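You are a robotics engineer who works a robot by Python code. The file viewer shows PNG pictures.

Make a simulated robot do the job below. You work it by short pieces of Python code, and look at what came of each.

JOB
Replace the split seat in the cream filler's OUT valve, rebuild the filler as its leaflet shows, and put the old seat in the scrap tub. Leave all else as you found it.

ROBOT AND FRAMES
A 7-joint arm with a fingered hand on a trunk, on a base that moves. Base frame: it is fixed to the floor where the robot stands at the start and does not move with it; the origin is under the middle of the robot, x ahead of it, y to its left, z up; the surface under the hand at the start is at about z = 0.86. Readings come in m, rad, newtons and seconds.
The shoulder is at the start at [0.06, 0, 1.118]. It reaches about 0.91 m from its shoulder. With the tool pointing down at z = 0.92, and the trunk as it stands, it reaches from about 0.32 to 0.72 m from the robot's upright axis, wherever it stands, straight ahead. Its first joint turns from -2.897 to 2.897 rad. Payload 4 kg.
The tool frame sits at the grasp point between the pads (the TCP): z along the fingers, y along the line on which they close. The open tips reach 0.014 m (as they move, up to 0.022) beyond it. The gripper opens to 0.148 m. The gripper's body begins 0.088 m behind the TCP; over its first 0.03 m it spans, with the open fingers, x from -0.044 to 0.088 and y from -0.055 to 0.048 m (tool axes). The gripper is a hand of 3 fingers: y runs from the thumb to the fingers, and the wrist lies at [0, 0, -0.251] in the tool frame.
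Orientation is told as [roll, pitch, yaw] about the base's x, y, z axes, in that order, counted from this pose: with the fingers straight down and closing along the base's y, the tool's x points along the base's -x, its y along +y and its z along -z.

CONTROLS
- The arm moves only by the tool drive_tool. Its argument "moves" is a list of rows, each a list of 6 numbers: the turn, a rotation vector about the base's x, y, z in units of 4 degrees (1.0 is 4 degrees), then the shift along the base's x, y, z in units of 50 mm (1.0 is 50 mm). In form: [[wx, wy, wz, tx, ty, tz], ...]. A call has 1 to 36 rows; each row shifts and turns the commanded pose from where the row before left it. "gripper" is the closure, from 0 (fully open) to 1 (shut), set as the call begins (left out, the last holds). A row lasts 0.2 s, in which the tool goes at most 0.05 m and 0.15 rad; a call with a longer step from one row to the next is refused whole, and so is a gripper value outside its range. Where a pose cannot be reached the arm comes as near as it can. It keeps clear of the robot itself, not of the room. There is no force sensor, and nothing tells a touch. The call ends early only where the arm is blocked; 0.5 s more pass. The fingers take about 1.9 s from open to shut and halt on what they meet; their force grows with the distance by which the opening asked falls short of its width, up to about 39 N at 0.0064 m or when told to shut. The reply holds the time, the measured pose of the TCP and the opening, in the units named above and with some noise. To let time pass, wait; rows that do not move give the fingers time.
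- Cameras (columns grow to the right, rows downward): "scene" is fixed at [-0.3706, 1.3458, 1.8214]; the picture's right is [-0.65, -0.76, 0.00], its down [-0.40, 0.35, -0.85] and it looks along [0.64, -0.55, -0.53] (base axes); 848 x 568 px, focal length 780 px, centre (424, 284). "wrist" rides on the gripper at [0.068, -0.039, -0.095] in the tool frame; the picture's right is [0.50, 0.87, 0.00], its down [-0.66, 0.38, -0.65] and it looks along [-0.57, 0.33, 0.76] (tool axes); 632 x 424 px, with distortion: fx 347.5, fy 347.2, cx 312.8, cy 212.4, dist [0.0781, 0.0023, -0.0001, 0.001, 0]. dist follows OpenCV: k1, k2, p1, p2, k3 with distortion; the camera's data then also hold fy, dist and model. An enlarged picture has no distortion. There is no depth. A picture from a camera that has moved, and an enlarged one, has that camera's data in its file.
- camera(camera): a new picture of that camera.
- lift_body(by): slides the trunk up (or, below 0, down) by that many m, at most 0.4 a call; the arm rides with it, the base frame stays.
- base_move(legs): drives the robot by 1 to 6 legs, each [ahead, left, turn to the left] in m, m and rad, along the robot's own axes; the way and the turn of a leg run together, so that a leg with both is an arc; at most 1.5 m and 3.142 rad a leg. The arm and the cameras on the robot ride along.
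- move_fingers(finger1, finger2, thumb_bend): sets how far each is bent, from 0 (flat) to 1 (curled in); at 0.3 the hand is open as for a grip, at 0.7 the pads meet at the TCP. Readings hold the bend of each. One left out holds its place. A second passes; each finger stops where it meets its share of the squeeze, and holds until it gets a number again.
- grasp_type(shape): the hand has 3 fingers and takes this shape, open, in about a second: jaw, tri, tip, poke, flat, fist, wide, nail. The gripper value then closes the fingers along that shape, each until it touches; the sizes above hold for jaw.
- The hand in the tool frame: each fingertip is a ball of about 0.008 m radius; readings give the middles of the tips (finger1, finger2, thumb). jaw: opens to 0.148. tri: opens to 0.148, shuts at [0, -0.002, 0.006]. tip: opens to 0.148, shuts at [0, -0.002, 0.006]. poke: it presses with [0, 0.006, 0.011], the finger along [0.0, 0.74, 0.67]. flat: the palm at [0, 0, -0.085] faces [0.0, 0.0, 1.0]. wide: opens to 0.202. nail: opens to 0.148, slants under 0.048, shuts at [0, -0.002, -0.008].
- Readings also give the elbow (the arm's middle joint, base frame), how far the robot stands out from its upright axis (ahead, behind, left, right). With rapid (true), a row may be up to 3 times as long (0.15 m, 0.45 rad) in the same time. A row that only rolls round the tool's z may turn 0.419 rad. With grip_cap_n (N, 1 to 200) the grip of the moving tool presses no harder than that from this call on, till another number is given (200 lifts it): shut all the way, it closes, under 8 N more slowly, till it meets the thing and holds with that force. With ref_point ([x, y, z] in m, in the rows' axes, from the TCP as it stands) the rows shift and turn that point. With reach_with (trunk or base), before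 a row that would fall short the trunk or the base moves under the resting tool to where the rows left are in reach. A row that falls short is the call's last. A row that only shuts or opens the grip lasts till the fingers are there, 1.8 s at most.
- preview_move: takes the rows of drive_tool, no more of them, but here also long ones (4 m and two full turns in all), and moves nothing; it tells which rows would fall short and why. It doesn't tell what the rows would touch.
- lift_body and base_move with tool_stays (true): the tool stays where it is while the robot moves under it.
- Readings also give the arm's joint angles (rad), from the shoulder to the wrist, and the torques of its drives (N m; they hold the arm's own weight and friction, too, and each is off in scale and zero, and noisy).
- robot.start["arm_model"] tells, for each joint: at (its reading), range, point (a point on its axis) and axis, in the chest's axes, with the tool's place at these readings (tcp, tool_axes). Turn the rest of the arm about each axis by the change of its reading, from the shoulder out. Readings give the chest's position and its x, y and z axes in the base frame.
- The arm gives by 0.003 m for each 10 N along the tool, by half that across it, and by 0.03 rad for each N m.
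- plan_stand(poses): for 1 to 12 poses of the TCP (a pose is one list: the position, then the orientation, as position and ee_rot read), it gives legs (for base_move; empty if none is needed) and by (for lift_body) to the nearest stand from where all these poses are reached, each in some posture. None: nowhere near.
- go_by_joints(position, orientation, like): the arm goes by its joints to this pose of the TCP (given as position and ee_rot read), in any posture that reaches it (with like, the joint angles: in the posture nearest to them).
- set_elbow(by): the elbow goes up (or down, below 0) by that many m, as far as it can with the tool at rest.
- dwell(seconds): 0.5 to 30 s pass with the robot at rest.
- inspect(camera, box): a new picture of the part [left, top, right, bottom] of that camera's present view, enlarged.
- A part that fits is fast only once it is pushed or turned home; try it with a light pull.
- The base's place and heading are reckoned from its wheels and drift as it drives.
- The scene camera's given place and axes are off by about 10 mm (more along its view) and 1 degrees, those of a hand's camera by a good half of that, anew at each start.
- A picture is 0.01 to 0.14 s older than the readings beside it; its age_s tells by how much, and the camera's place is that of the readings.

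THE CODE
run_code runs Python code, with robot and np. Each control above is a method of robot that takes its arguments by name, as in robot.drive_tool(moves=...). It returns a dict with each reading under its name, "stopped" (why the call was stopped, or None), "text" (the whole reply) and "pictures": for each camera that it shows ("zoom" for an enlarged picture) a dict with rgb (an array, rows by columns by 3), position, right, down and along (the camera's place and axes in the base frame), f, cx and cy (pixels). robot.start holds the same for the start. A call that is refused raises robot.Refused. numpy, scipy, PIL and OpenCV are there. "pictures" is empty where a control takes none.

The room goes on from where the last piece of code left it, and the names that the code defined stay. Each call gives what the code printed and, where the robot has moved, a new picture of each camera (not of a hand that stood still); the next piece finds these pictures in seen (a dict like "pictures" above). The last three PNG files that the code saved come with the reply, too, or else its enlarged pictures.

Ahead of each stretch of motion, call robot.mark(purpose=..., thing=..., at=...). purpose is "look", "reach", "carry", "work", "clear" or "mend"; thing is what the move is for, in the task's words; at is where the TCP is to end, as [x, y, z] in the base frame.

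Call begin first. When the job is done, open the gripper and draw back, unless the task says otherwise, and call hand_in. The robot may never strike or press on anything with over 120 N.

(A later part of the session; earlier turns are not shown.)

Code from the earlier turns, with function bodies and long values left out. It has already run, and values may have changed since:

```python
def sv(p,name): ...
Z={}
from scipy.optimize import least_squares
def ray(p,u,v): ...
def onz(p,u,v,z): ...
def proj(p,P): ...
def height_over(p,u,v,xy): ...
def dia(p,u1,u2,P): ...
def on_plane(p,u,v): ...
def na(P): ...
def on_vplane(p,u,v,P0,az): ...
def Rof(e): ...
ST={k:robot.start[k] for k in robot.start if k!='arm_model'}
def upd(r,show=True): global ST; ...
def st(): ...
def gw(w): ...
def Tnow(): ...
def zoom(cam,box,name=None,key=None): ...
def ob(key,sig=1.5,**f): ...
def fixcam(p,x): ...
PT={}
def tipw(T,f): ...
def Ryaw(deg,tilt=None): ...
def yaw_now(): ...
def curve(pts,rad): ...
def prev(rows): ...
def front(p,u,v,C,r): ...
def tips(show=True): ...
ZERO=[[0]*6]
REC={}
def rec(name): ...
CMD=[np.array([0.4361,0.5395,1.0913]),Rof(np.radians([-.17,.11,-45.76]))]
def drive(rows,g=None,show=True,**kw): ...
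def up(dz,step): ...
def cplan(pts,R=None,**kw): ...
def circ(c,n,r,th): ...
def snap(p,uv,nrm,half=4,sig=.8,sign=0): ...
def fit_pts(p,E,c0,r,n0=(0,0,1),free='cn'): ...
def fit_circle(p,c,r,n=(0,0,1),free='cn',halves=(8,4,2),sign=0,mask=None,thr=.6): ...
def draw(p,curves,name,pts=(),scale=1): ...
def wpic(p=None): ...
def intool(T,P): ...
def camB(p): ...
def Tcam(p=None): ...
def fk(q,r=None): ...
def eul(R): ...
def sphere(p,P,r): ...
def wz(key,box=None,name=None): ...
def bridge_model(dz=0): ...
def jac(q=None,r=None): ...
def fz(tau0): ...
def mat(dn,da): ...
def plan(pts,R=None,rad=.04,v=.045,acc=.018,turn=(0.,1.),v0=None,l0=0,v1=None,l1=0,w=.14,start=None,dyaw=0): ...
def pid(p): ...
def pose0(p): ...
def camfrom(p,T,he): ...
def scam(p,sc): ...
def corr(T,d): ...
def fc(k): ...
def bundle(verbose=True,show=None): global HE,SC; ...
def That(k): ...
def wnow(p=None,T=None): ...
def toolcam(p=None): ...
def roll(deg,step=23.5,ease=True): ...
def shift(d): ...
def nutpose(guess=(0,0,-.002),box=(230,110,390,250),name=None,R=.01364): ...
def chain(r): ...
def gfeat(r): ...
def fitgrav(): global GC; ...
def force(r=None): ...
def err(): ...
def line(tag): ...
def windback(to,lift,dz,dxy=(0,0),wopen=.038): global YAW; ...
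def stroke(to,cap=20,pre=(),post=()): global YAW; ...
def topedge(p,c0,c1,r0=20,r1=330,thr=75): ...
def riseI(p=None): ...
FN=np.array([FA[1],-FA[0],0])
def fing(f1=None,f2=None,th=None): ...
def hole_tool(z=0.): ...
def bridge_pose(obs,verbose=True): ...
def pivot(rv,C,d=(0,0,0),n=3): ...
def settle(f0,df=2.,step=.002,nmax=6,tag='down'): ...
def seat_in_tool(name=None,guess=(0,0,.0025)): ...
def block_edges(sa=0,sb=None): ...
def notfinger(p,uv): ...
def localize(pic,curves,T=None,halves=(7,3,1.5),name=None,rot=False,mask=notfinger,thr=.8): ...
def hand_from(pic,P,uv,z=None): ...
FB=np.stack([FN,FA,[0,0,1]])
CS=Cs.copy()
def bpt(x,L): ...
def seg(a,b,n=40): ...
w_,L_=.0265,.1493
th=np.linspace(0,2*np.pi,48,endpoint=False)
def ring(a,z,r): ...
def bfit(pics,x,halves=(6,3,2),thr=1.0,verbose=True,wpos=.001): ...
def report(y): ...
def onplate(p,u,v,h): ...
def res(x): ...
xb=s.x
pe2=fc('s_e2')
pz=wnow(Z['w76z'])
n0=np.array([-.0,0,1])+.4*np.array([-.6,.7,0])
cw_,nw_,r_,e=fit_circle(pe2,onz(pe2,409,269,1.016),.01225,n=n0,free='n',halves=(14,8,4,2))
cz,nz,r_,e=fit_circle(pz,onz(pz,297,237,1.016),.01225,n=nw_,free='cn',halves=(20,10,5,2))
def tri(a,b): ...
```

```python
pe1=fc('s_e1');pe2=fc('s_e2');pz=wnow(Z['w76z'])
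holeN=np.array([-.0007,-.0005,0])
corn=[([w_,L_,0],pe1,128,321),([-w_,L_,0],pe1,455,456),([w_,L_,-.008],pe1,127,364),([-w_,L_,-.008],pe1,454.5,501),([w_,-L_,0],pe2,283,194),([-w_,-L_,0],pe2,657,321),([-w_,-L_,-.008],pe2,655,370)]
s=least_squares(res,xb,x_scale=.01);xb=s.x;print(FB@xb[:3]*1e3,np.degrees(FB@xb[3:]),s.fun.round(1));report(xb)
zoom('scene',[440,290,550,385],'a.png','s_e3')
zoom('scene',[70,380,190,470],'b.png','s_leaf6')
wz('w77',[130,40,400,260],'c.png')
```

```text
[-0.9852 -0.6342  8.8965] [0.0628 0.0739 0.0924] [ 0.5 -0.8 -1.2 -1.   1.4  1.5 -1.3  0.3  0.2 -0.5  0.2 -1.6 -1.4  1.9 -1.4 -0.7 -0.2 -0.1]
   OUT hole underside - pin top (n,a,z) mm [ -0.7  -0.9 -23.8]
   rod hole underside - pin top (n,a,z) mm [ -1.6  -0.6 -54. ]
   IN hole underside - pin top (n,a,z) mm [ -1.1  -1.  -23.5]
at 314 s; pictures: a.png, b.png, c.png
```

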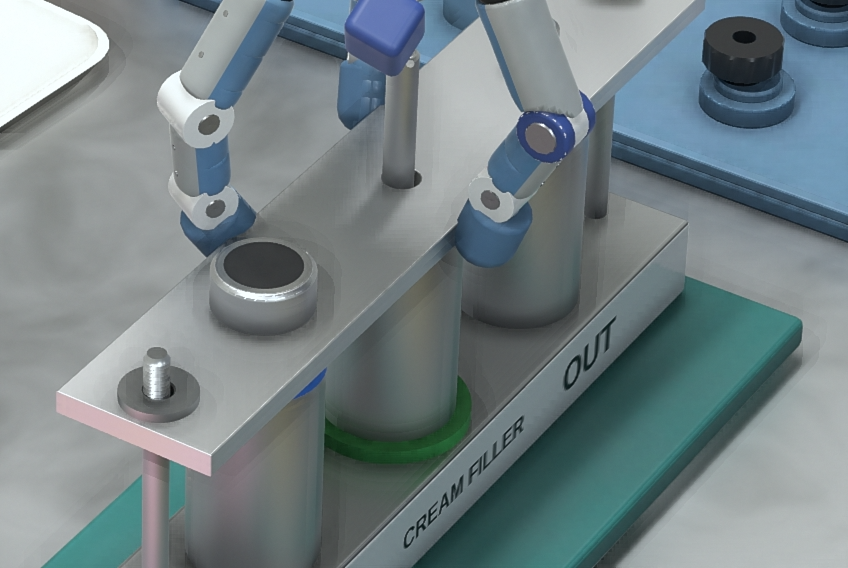

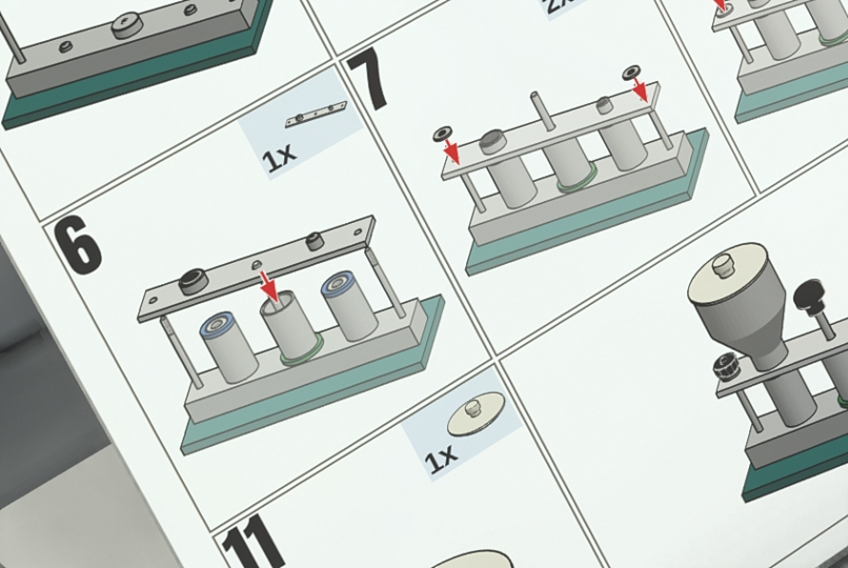

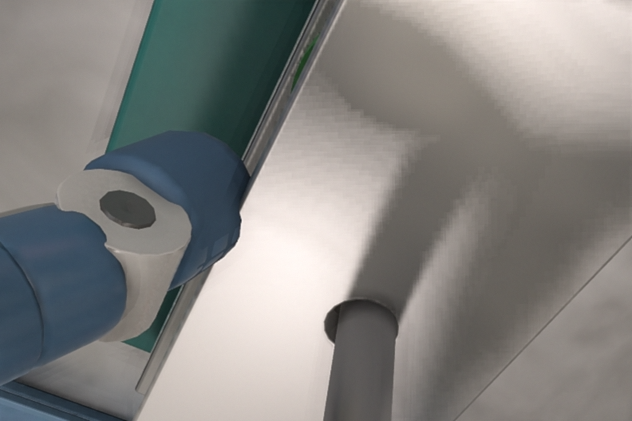

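```python
robot.mark(purpose="mend",thing="bridge plate",at=[0.4565,0.4643,0.9905])
drive(up(.0085,.0043)+shift(np.array([.0009,.0009,0])@FB),show=False);line('centre')
zoom('scene',[432,330,482,375],'a.png','s_e1');zoom('scene',[505,268,550,304],'c.png','s_e2');wz('w77',[230,170,350,290],'b.png')
```

```text
centre t 315.4 yaw -77 cmd [0.4565 0.4642 0.9993] rd [-1.  -0.2 -0.1] w 0.0594 ctr [-0.1 10.7  6.7] cw [10.3  2.2] F [-0.4 -0.4 -3.9] t7 0.0 q -0.841 0.147
at 315 s; pictures: scene, wrist, a.png, c.png, b.png
```

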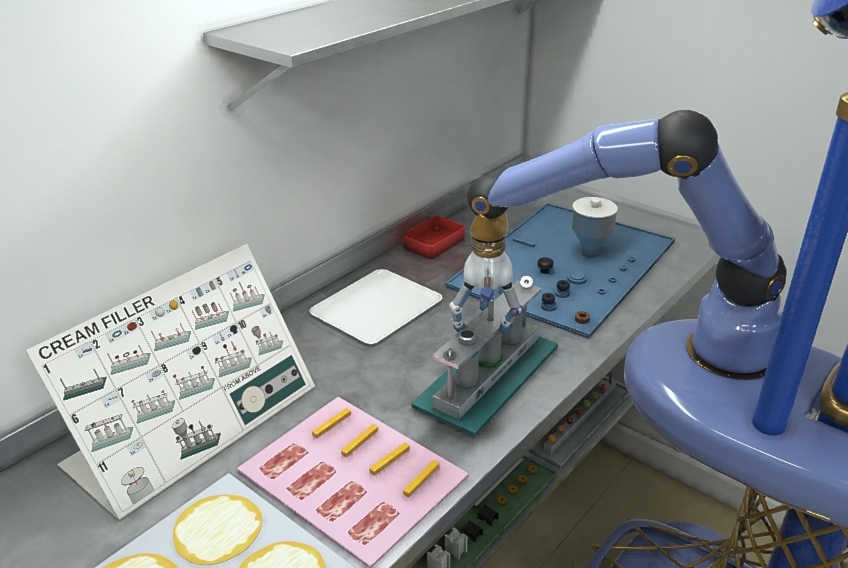

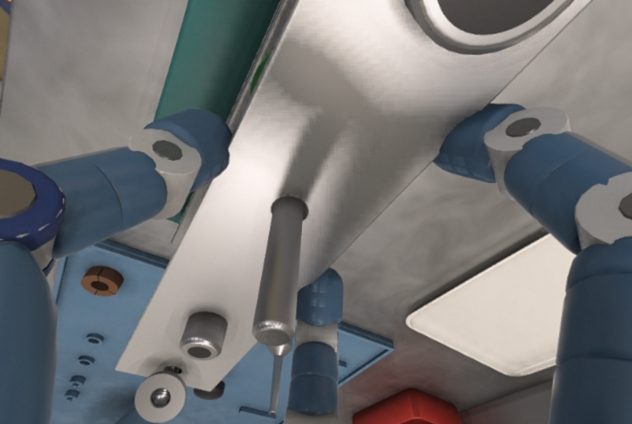

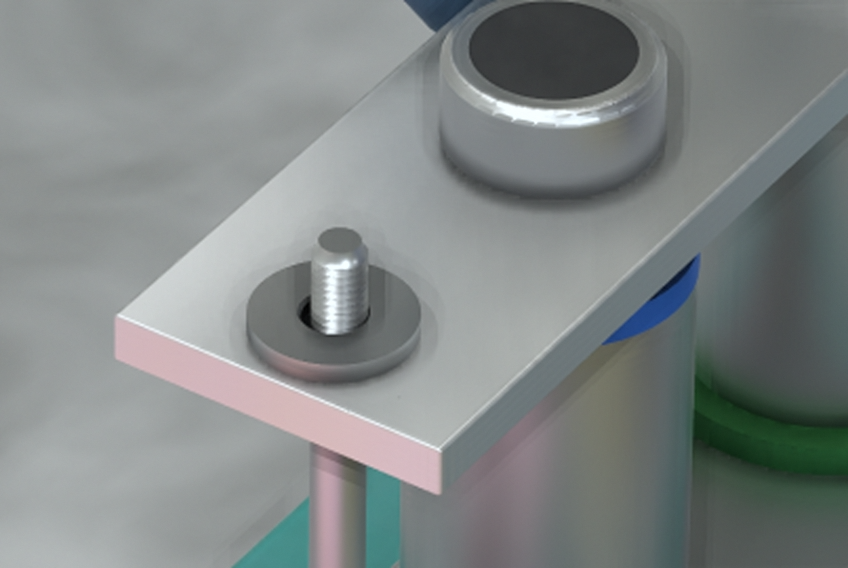

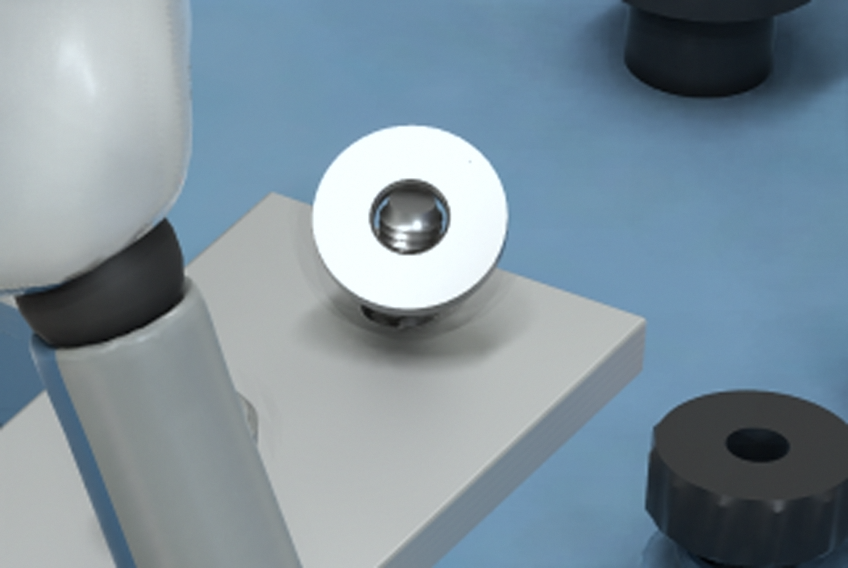

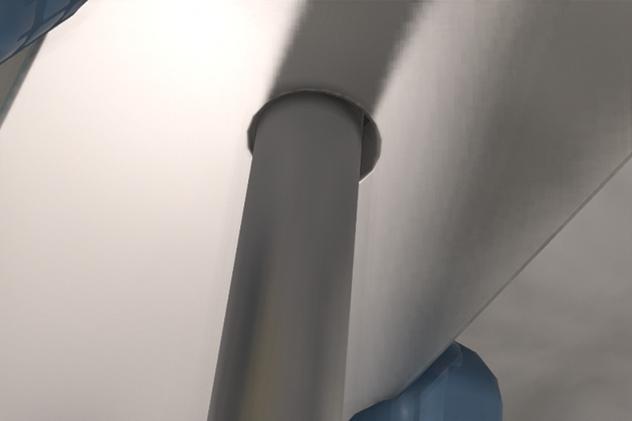

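```python
robot.mark(purpose="carry",thing="bridge plate",at=[0.4562,0.4641,0.9895])
drive(shift(np.array([-.0003,-.0001,-.002])@FB)+up(-.003,.003),show=False);f,_=line('past step')
if f[2]<0:
    drive(up(-.005,.0025),show=False);line('seat')
zoom('scene',[432,330,482,375],'a.png','s_e1');zoom('scene',[505,268,550,304],'c.png','s_e2');wz('w77',None,'b.png')
```

```text
past step t 316.3 yaw -77 cmd [0.4562 0.464  0.9943] rd [-2.2 -0.4  2.4] w 0.0594 ctr [-0.1 10.7  6.7] cw [10.3  2.1] F [ 0.2 -0.2 -2.1] t7 0.08 q -0.838 0.148 
seat t 317.0 yaw -77 cmd [0.4562 0.464  0.9893] rd [-0.6 -0.8  4.7] w 0.0594 ctr [-0.1 10.7  6.7] cw [10.3  2.1] F [-1.9 -3.   5.7] t7 0.01 q -0.834 0.148
at 317 s; pictures: scene, wrist, a.png, c.png, b.png
```

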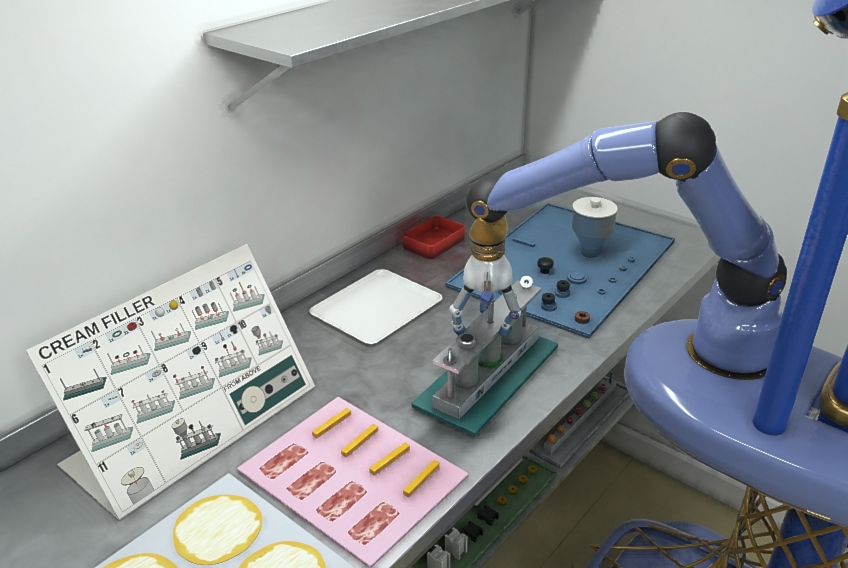

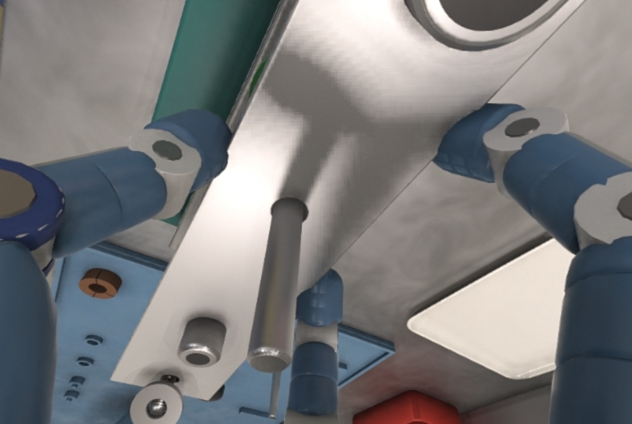

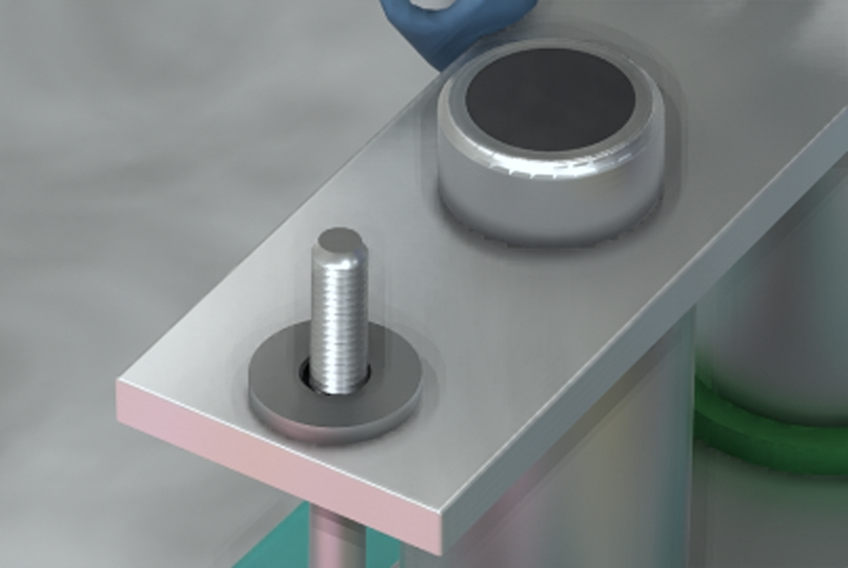

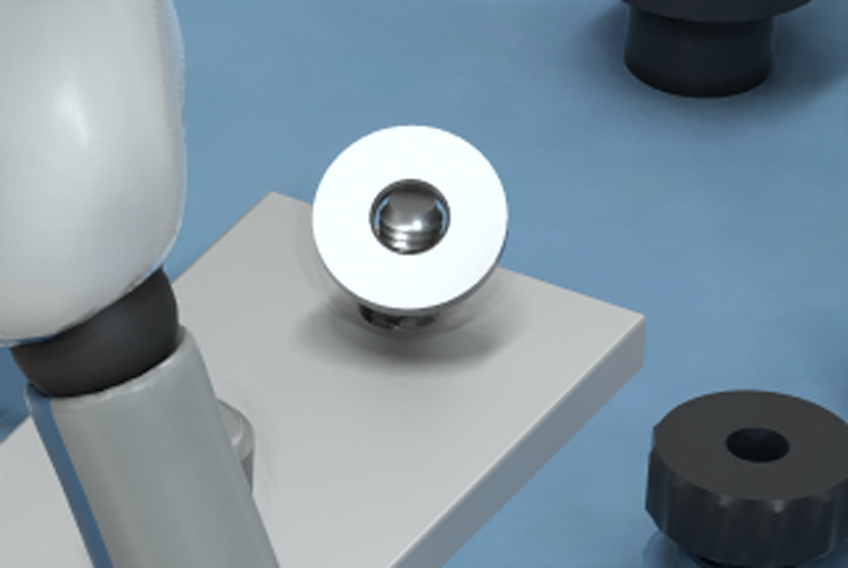

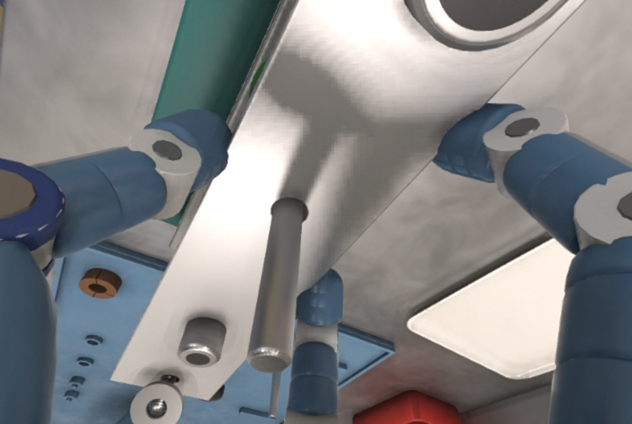

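```python
wz('w78',[125,355,215,415],'a.png');zoom('scene',[516,276,536,292],'b.png','s_e4')
pe1=fc('s_e1');pe2=fc('s_e2')
holeN=np.array([.0004,.0001,0])
corn=[([w_,L_,0],pe1,117,379),([-w_,L_,0],pe1,442,512),([w_,L_,-.008],pe1,117,421),([-w_,L_,-.008],pe1,442,557),([w_,-L_,0],pe2,273,191),([-w_,-L_,0],pe2,645,317),([-w_,-L_,-.008],pe2,643,365)]
def res(x):
    h=FB@(bpt(x,[0,0,0])[0]-CS)
    return np.concatenate([(proj(p,bpt(x,L))[0]-[u,v])/1.5 for L,p,u,v in corn]+[(h-holeN)[:2]/4e-4])
s=least_squares(res,xb,x_scale=.01);xb=s.x;print(FB@xb[:3]*1e3,np.degrees(FB@xb[3:]),s.fun.round(1));report(xb)
```

```text
[0.3485 0.1278 4.1243] [-1.9722  0.2916  0.0297] [ 0.5 -1.  -1.1 -0.2  1.6  1.1 -0.7  0.2 -0.6 -0.4  0.5 -1.6 -0.2  1.9 -0.1  0.1]
   OUT hole underside - pin top (n,a,z) mm [  0.5  -0.3 -23.7]
   rod hole underside - pin top (n,a,z) mm [ -0.3  -0.1 -58.8]
   IN hole underside - pin top (n,a,z) mm [  0.3  -0.6 -33. ]
at 317 s; pictures: a.png, b.png
```

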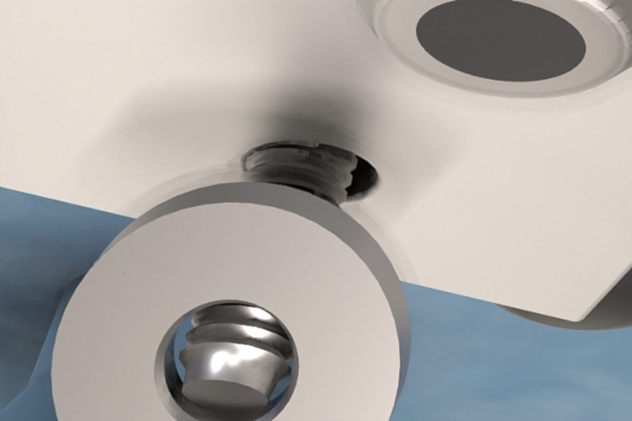

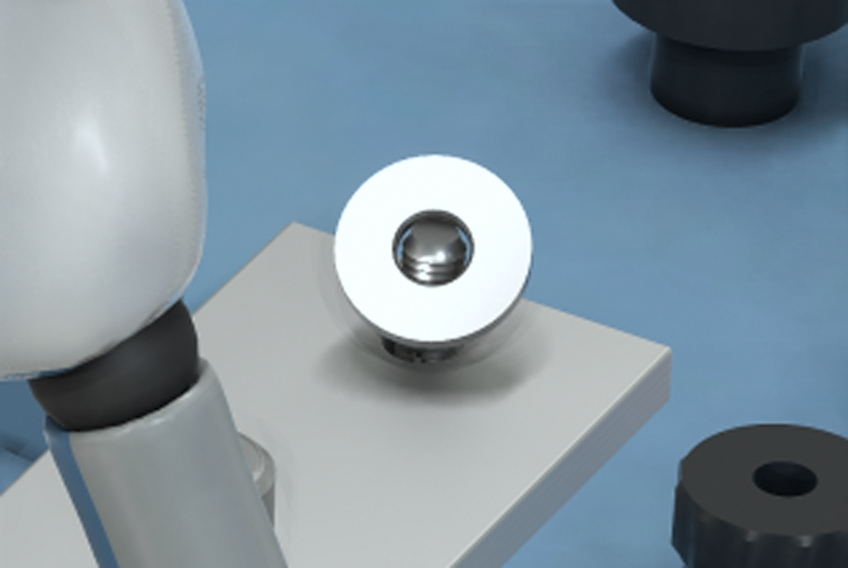

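```python
robot.mark(purpose="mend",thing="bridge plate",at=[0.4552,0.4636,0.9893])
drive(shift(np.array([-.0002,0,.0045])@FB)+shift(np.array([-.0008,-.0002,0])@FB)+ZERO+up(-.0045,.0023),show=False);line('seat')
zoom('scene',[432,330,482,375],'a.png','s_e1');zoom('scene',[505,268,550,304],'c.png','s_e2');wz('w78',[115,345,225,420],'b.png')
```

```text
seat t 318.3 yaw -77 cmd [0.4553 0.4636 0.9893] rd [-1.5 -0.9  1. ] w 0.0594 ctr [-0.1 10.7  6.7] cw [10.3  2.2] F [-0.1 -0.4 -0.6] t7 0.0 q -0.827 0.14
at 318 s; pictures: scene, wrist, a.png, c.png, b.png
```

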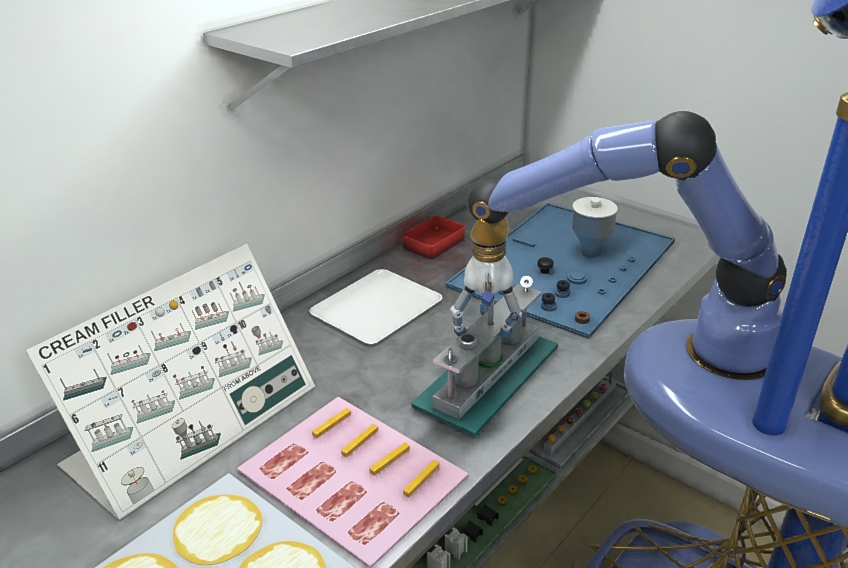

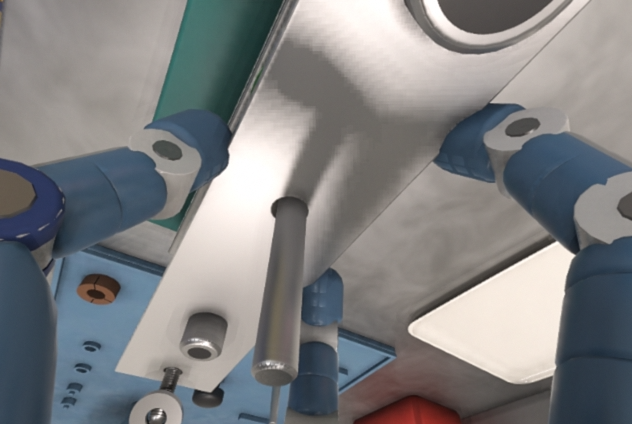

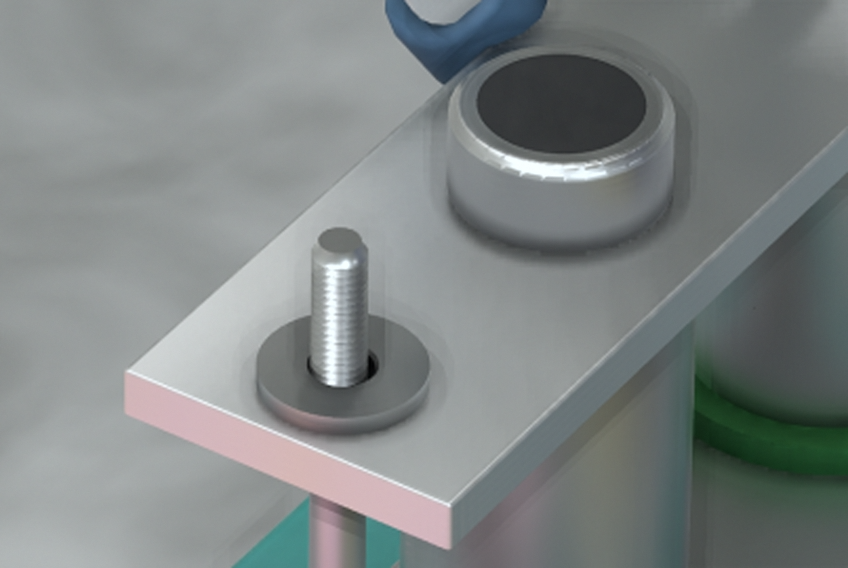

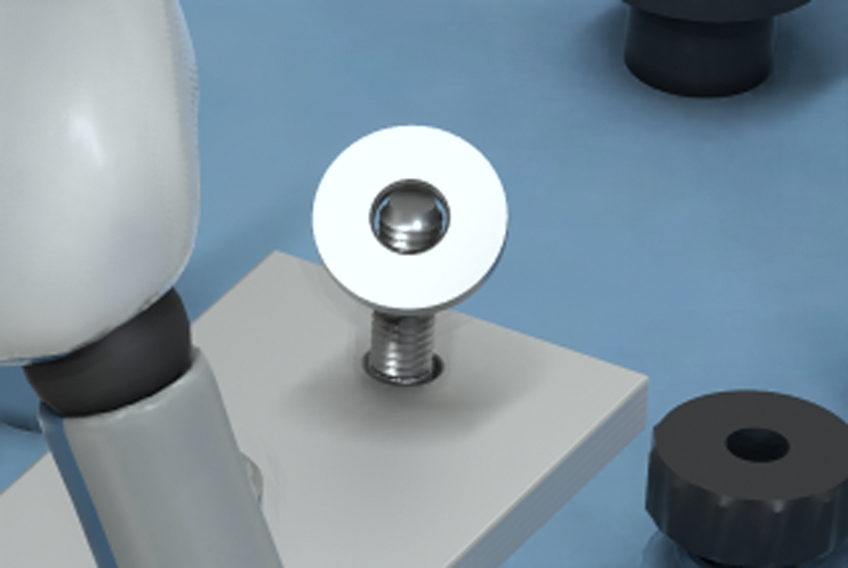

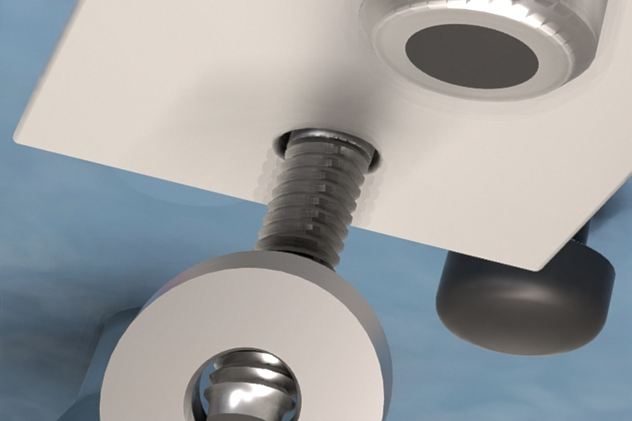

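```python
pe1=fc('s_e1');pe2=fc('s_e2');pz=wnow(Z['w78'])
holeN=np.array([-.0003,-.0003,0])
corn=[([w_,L_,0],pe1,126,369),([-w_,L_,0],pe1,452,504),([w_,L_,-.008],pe1,125,413),([-w_,L_,-.008],pe1,451,550),([w_,-L_,0],pe2,276,250),([-w_,-L_,0],pe2,650,378),([-w_,-L_,-.008],pe2,648,426)]
s=least_squares(res,xb,x_scale=.01);xb=s.x;print(FB@xb[:3]*1e3,np.degrees(FB@xb[3:]),s.fun.round(1))
A_,B_=tri(ray(pe2,410,216.5),ray(pz,243,397));S1,S2=tri(ray(pe2,411,203),ray(pz,243,420))
print('washer',FB@(A_-PT['studO'])*1e3,FB@(B_-PT['studO'])*1e3)
n0=np.array([-.3,.62,.72])@FB
cw_,nw_,r_,e=fit_circle(pe2,onz(pe2,410,216.5,1.0143),.01225,n=n0,free='n',halves=(10,6,3,2));print(FB@(cw_-PT['studO'])*1e3,FB@nw_,np.degrees(np.arccos(nw_[2])),e)
cz,nz,r_,e=fit_circle(pz,onz(pz,243,397,1.0143),.01225,n=n0,free='cn',halves=(20,10,5,2));print(FB@(cz-PT['studO'])*1e3,FB@nz,np.degrees(np.arccos(nz[2])),e)
p78=wnow(Z['w76z']);cz,nz,r_,e=fit_circle(p78,onz(p78,324,334,1.0143),.01225,n=n0,free='cn',halves=(14,8,4,2));print(FB@(cz-PT['studO'])*1e3,FB@nz,np.degrees(np.arccos(nz[2])),e)
draw(p78,[circ(cz,nz,.01225,th),circ(cz,nz,.0046,th),circ(cz-.003*nz,nz,.01225,th)],'a.png',scale=2)
for k in ['nutO_park','nutO_hover','nutO_free','nutO_on','nutI_park','nutI_hover','nutI_free','nutI_on']:
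    s_=REC[k]['st'];print(k,REC[k]['cmd'][0],s_['position'],s_['ee_rot'],s_['gripper_width'],s_['joint angles'])
```

```text
[-0.7479 -0.4234  0.5764] [0.0709 0.0884 0.0985] [ 0.6 -0.5 -1.1 -0.5  1.5  1.  -0.9 -0.   0.9 -0.4  0.1 -1.8 -1.5  2.1 -1.1 -0.3]
washer [-0.823  1.373 -1.207] [-1.3232  1.4569 -1.6948]
[-0.9694  1.8445 -0.8998] [-0.1855  0.5561  0.8101] 35.89258839168533 0.00010679161648670301
[-0.3993 -4.1398 -3.0103] [-0.2268  0.6043  0.7638] 40.20033553675623 6.7062241012249765e-06
[ 0.227  -4.0741 -2.5235] [-0.2276  0.6062  0.762 ] 40.35699459522469 1.1133507012224715e-05
nutO_park [0.5443 0.1295 0.898 ] [0.5441, 0.1298, 0.8976] [0.0, -0.002, 0.248] 0.0258 [-0.201, 0.578, -0.513, 2.012, 0.452, 0.661, -2.265]
nutO_hover [0.485  0.3255 1.0367] [0.4854, 0.3264, 1.0361] [0.003, -0.004, 0.786] 0.0254 [-0.653, 0.225, -0.414, 1.963, 0.115, 0.97, -2.014]
nutO_free [0.485  0.3255 1.0147] [0.4837, 0.3265, 1.015] [0.003, -0.003, 0.791] 0.026 [-0.649, 0.258, -0.412, 1.997, 0.136, 0.909, -2.039]
nutO_on [0.4848 0.3266 1.0105] [0.4845, 0.3288, 1.0102] [0.003, -0.002, 1.783] 0.0248 [-1.363, 0.822, -1.503, 1.998, 0.887, 1.239, 2.597]
nutI_park [0.5326 0.1941 0.8965] [0.5318, 0.1959, 0.8978] [-0.001, 0.0, 0.247] 0.0256 [-0.265, 0.529, -0.386, 2.053, 0.33, 0.62, -2.005]
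nutI_hover [0.4234 0.5886 1.0346] [0.4234, 0.5888, 1.0339] [0.002, 0.003, 2.237] 0.0254 [-0.798, 0.572, 0.033, 1.41, -0.021, 1.161, -2.817]
nutI_free [0.4234 0.5886 1.0146] [0.4235, 0.5899, 1.0145] [0.001, 0.002, 2.24] 0.0256 [-0.799, 0.592, 0.03, 1.442, -0.019, 1.112, -2.82]
nutI_on [0.4265 0.5882 1.0153] [0.4255, 0.589, 1.0138] [-0.002, 0.0, 2.691] 0.0265 [-1.494, 0.922, -1.197, 1.442, 0.86, 1.358, 2.438]
at 318 s; pictures: a.png
```

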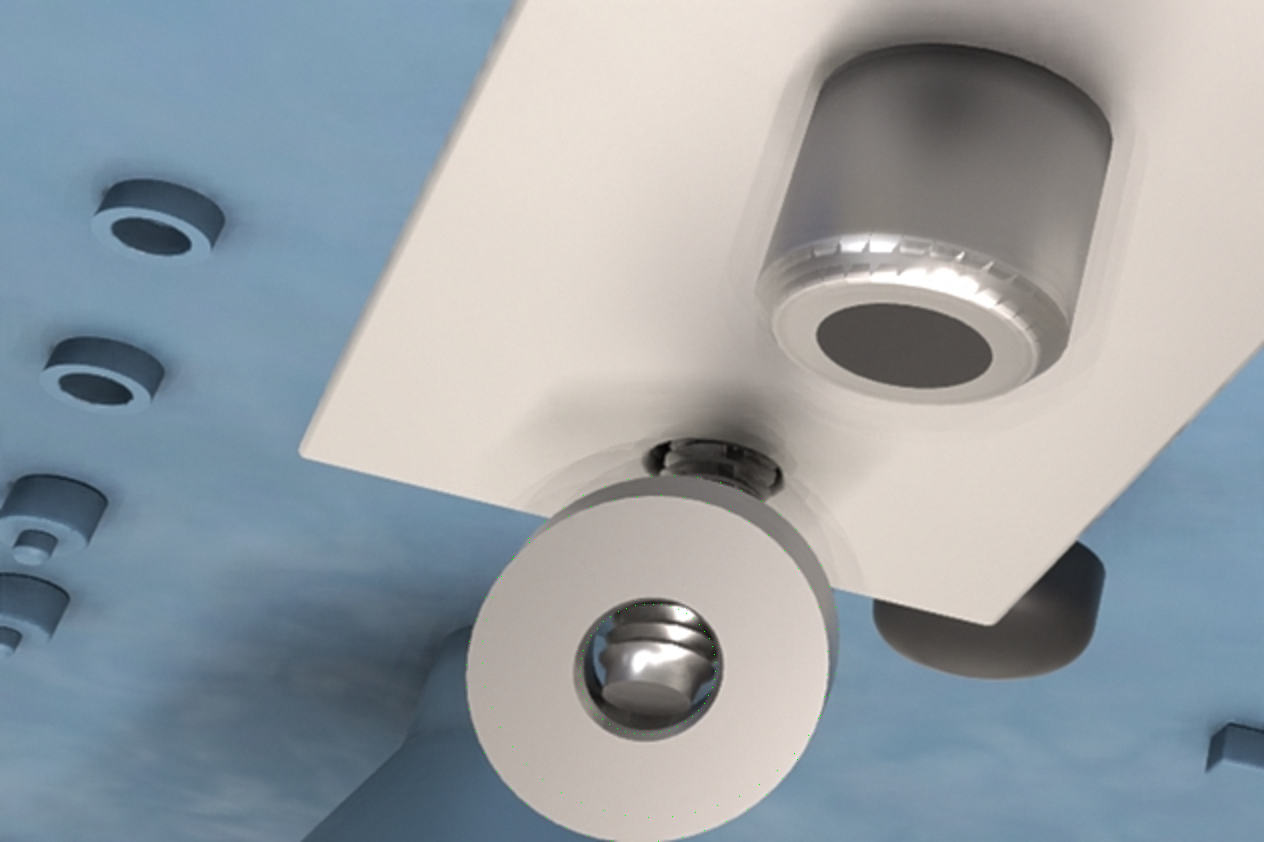

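```python
robot.mark(purpose="clear",thing="bridge plate",at=[0.466,0.466,1.07])
p=CMD[0].copy()
drive(shift(FN*.003)+shift(FN*.005)+shift(FN*.003+[0,0,.002])+[[0,0,0,0,0,.15],[0,0,0,0,0,.35],[0,0,0,0,0,.5],[0,0,0,0,0,.45]],g=.33,show=False);line('up')
SD=np.array([-.35,.937,0])@FB
f1=np.array([np.cos(np.radians(164)),np.sin(np.radians(164)),0])*.030
pre=PT['studO']+SD*.010-f1+[0,0,.0025+.014];print(pre)
robot.mark(purpose="mend",thing="OUT washer",at=pre.tolist())
c=CMD[0]
rows=cplan([[c[0]+.003,c[1]-.005,1.082],[pre[0]-.003,pre[1]+.012,1.075],pre],R=Ryaw(14),turn=(.05,.85),rad=.025,v1=.012,l1=.015)
P=CMD[0]+np.cumsum(rows[:,3:]*.05,0);print(P.round(3));prev(rows)
zoom('scene',[425,255,565,385],'a.png','s_b10')
```

```text
up t 320.2 yaw -77 cmd [0.466  0.4661 1.0638] rd [-1.1 -0.4  1.5] w 0.1022 ctr [0.3 0.3 5.8] cw [0.1 0.3] F [0.3 0.  0.2] t7 -0.04 q -0.894 0.19 
[0.5081 0.3271 1.0317]
[[0.469 0.46  1.075]
 [0.473 0.449 1.08 ]
 [0.476 0.437 1.081]
 [0.48  0.424 1.08 ]
 [0.483 0.412 1.079]
 [0.487 0.4   1.079]
 [0.491 0.388 1.078]
 [0.494 0.376 1.077]
 [0.498 0.364 1.076]
 [0.501 0.352 1.074]
 [0.504 0.341 1.067]
 [0.506 0.335 1.057]
 [0.507 0.33  1.043]
 [0.508 0.327 1.032]]
14 every row is in reach
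fingertips at the last pose, as now bent (base frame): [[0.452, 0.343, 1.026], [0.55, 0.367, 1.026], [0.522, 0.271, 1.026]]
at 320 s; pictures: scene, wrist, a.png
```

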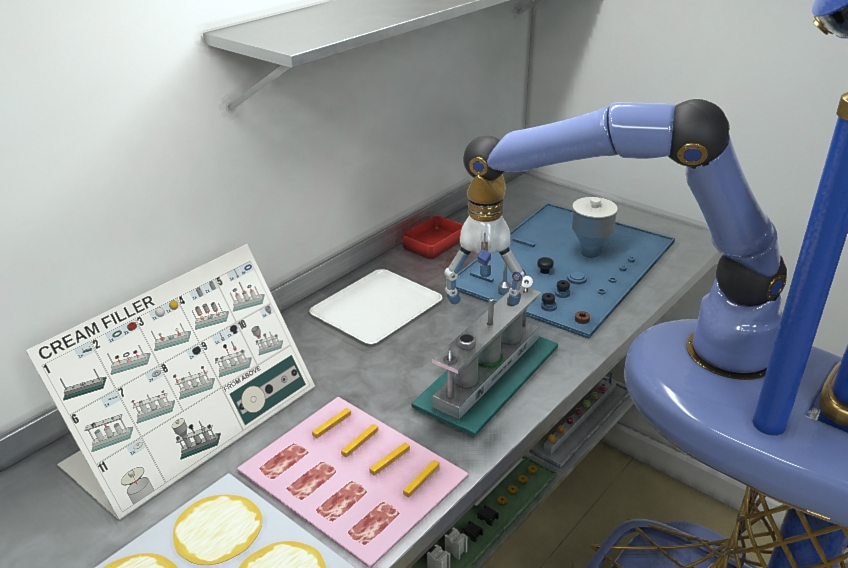

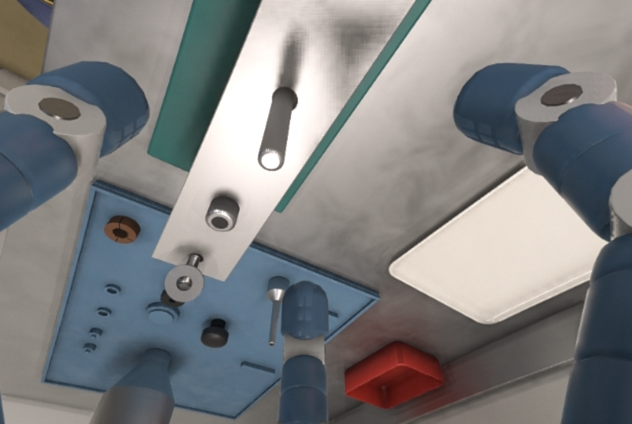

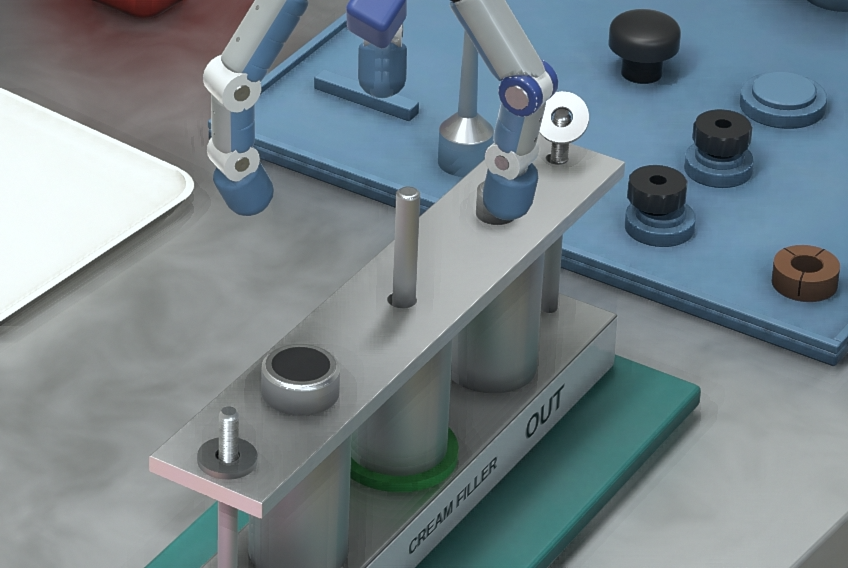

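```python
drive(rows,g=gw(.044),show=False);YAW=14.;line('pre');tips()
wz('w79',None,'a.png');zoom('scene',[500,255,560,305],'b.png','s_w1');wz('w79z',[290,60,470,180],'c.png')
```

```text
pre t 323.4 yaw 14 cmd [0.5081 0.3271 1.0317] rd [-1.2  0.8  0. ] w 0.0432 ctr [-0.   0.4  6.1] cw [-0.1  0.4] F [-0.1  0.3  0.1] t7 0.06 q -0.637 -1.593 
   tips [[0.0259, 0.0149, 0.006], [-0.0262, 0.0144, 0.0062], [0.0001, -0.0293, 0.0061]] centre(tool) [-0.      0.0004] d 0.0434 world [0.5068 0.3283 1.0256]
at 323 s; pictures: scene, wrist, a.png, b.png, c.png
```

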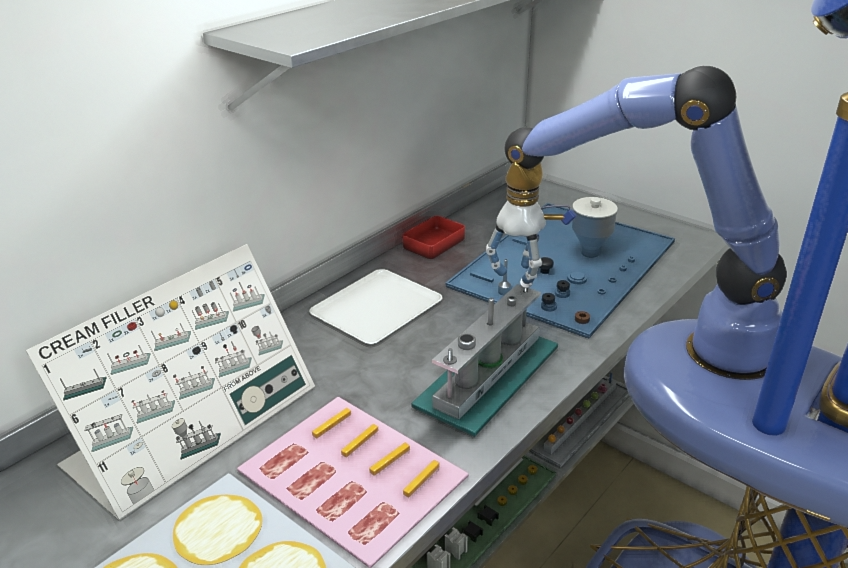

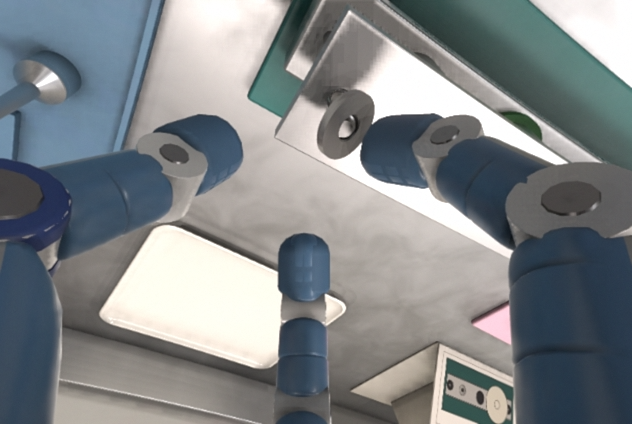

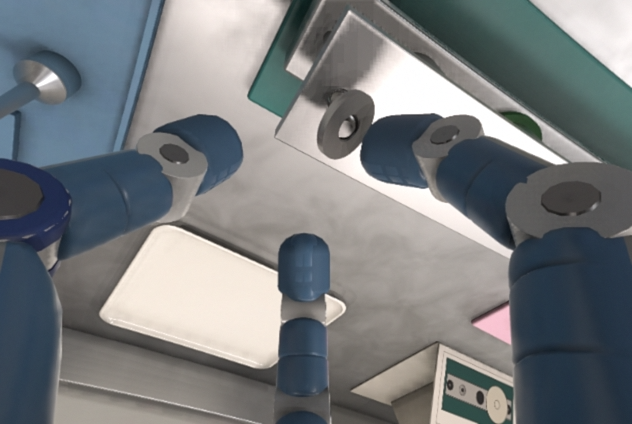

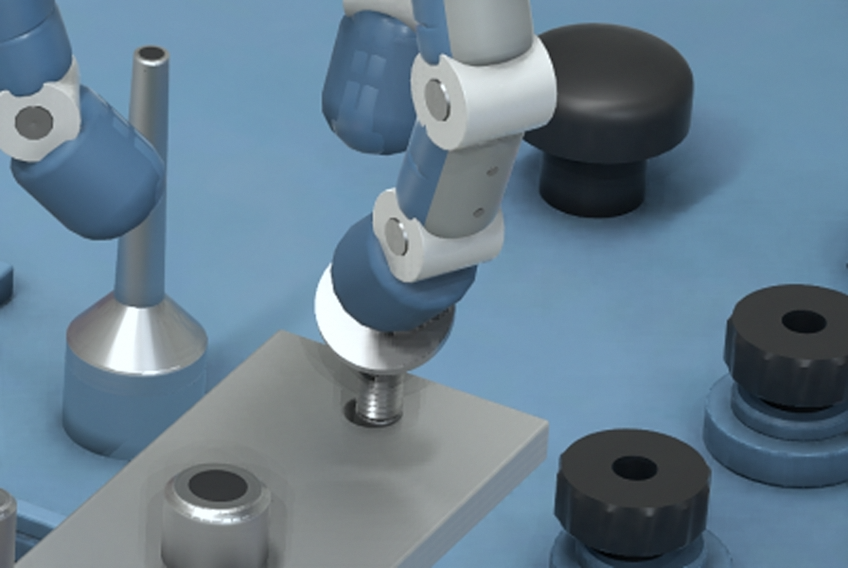

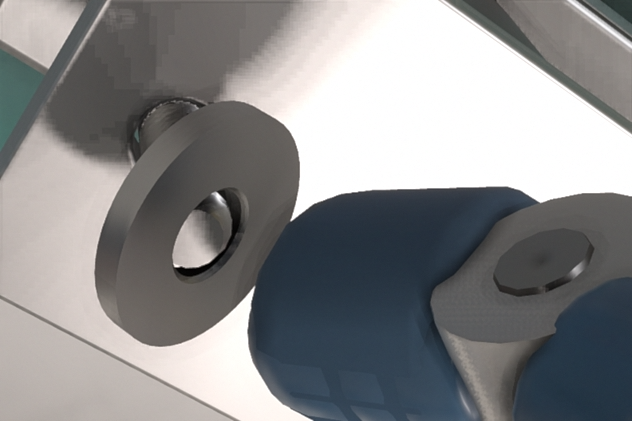

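```python
pz=wnow(Z['w79z']);T=pose0(Z['w79z'])
n0=np.array([-.227,.605,.763])@FB
cz,nz,r_,e=fit_circle(pz,onz(pz,207,233,1.0143),.01225,n=n0,free='cn',halves=(16,8,4,2),mask=lambda u,v:u<255 or v<220);print(FB@(cz-PT['studO'])*1e3,FB@nz,e)
ball=tipw(T,ST['fingertips'][0]);SX=np.cross(SD,[0,0,1]);G=np.stack([SD,SX,[0,0,1]])
print('ball - washer top centre (s,cross,z)',G@(ball-cz)*1e3,' ball - stud',G@(ball-PT['studO'])*1e3)
draw(pz,[circ(cz,nz,.01225,th),circ(cz,nz,.0046,th),circ(cz-.003*nz,nz,.01225,th),circ(ball,ball-pz['position'],.008,th)],'a.png',pts=[ball,PT['studO']],scale=2)
p=fc('s_w1');draw(p,[circ(ball,ball-p['position'],.008,th)]+[circ(tipw(T,ST['fingertips'][k]),ball-p['position'],.008,th) for k in (1,2)],'b.png',pts=[ball,PT['studO']],scale=2)
```

```text
[-0.5981  0.168  -1.5512] [-0.2524  0.5181  0.8173] 8.01456381643922e-05
ball - washer top centre (s,cross,z) [11.0861  0.1349 12.8475]  ball - stud [11.4528 -0.3668 11.2962]
at 323 s; pictures: a.png, b.png
```

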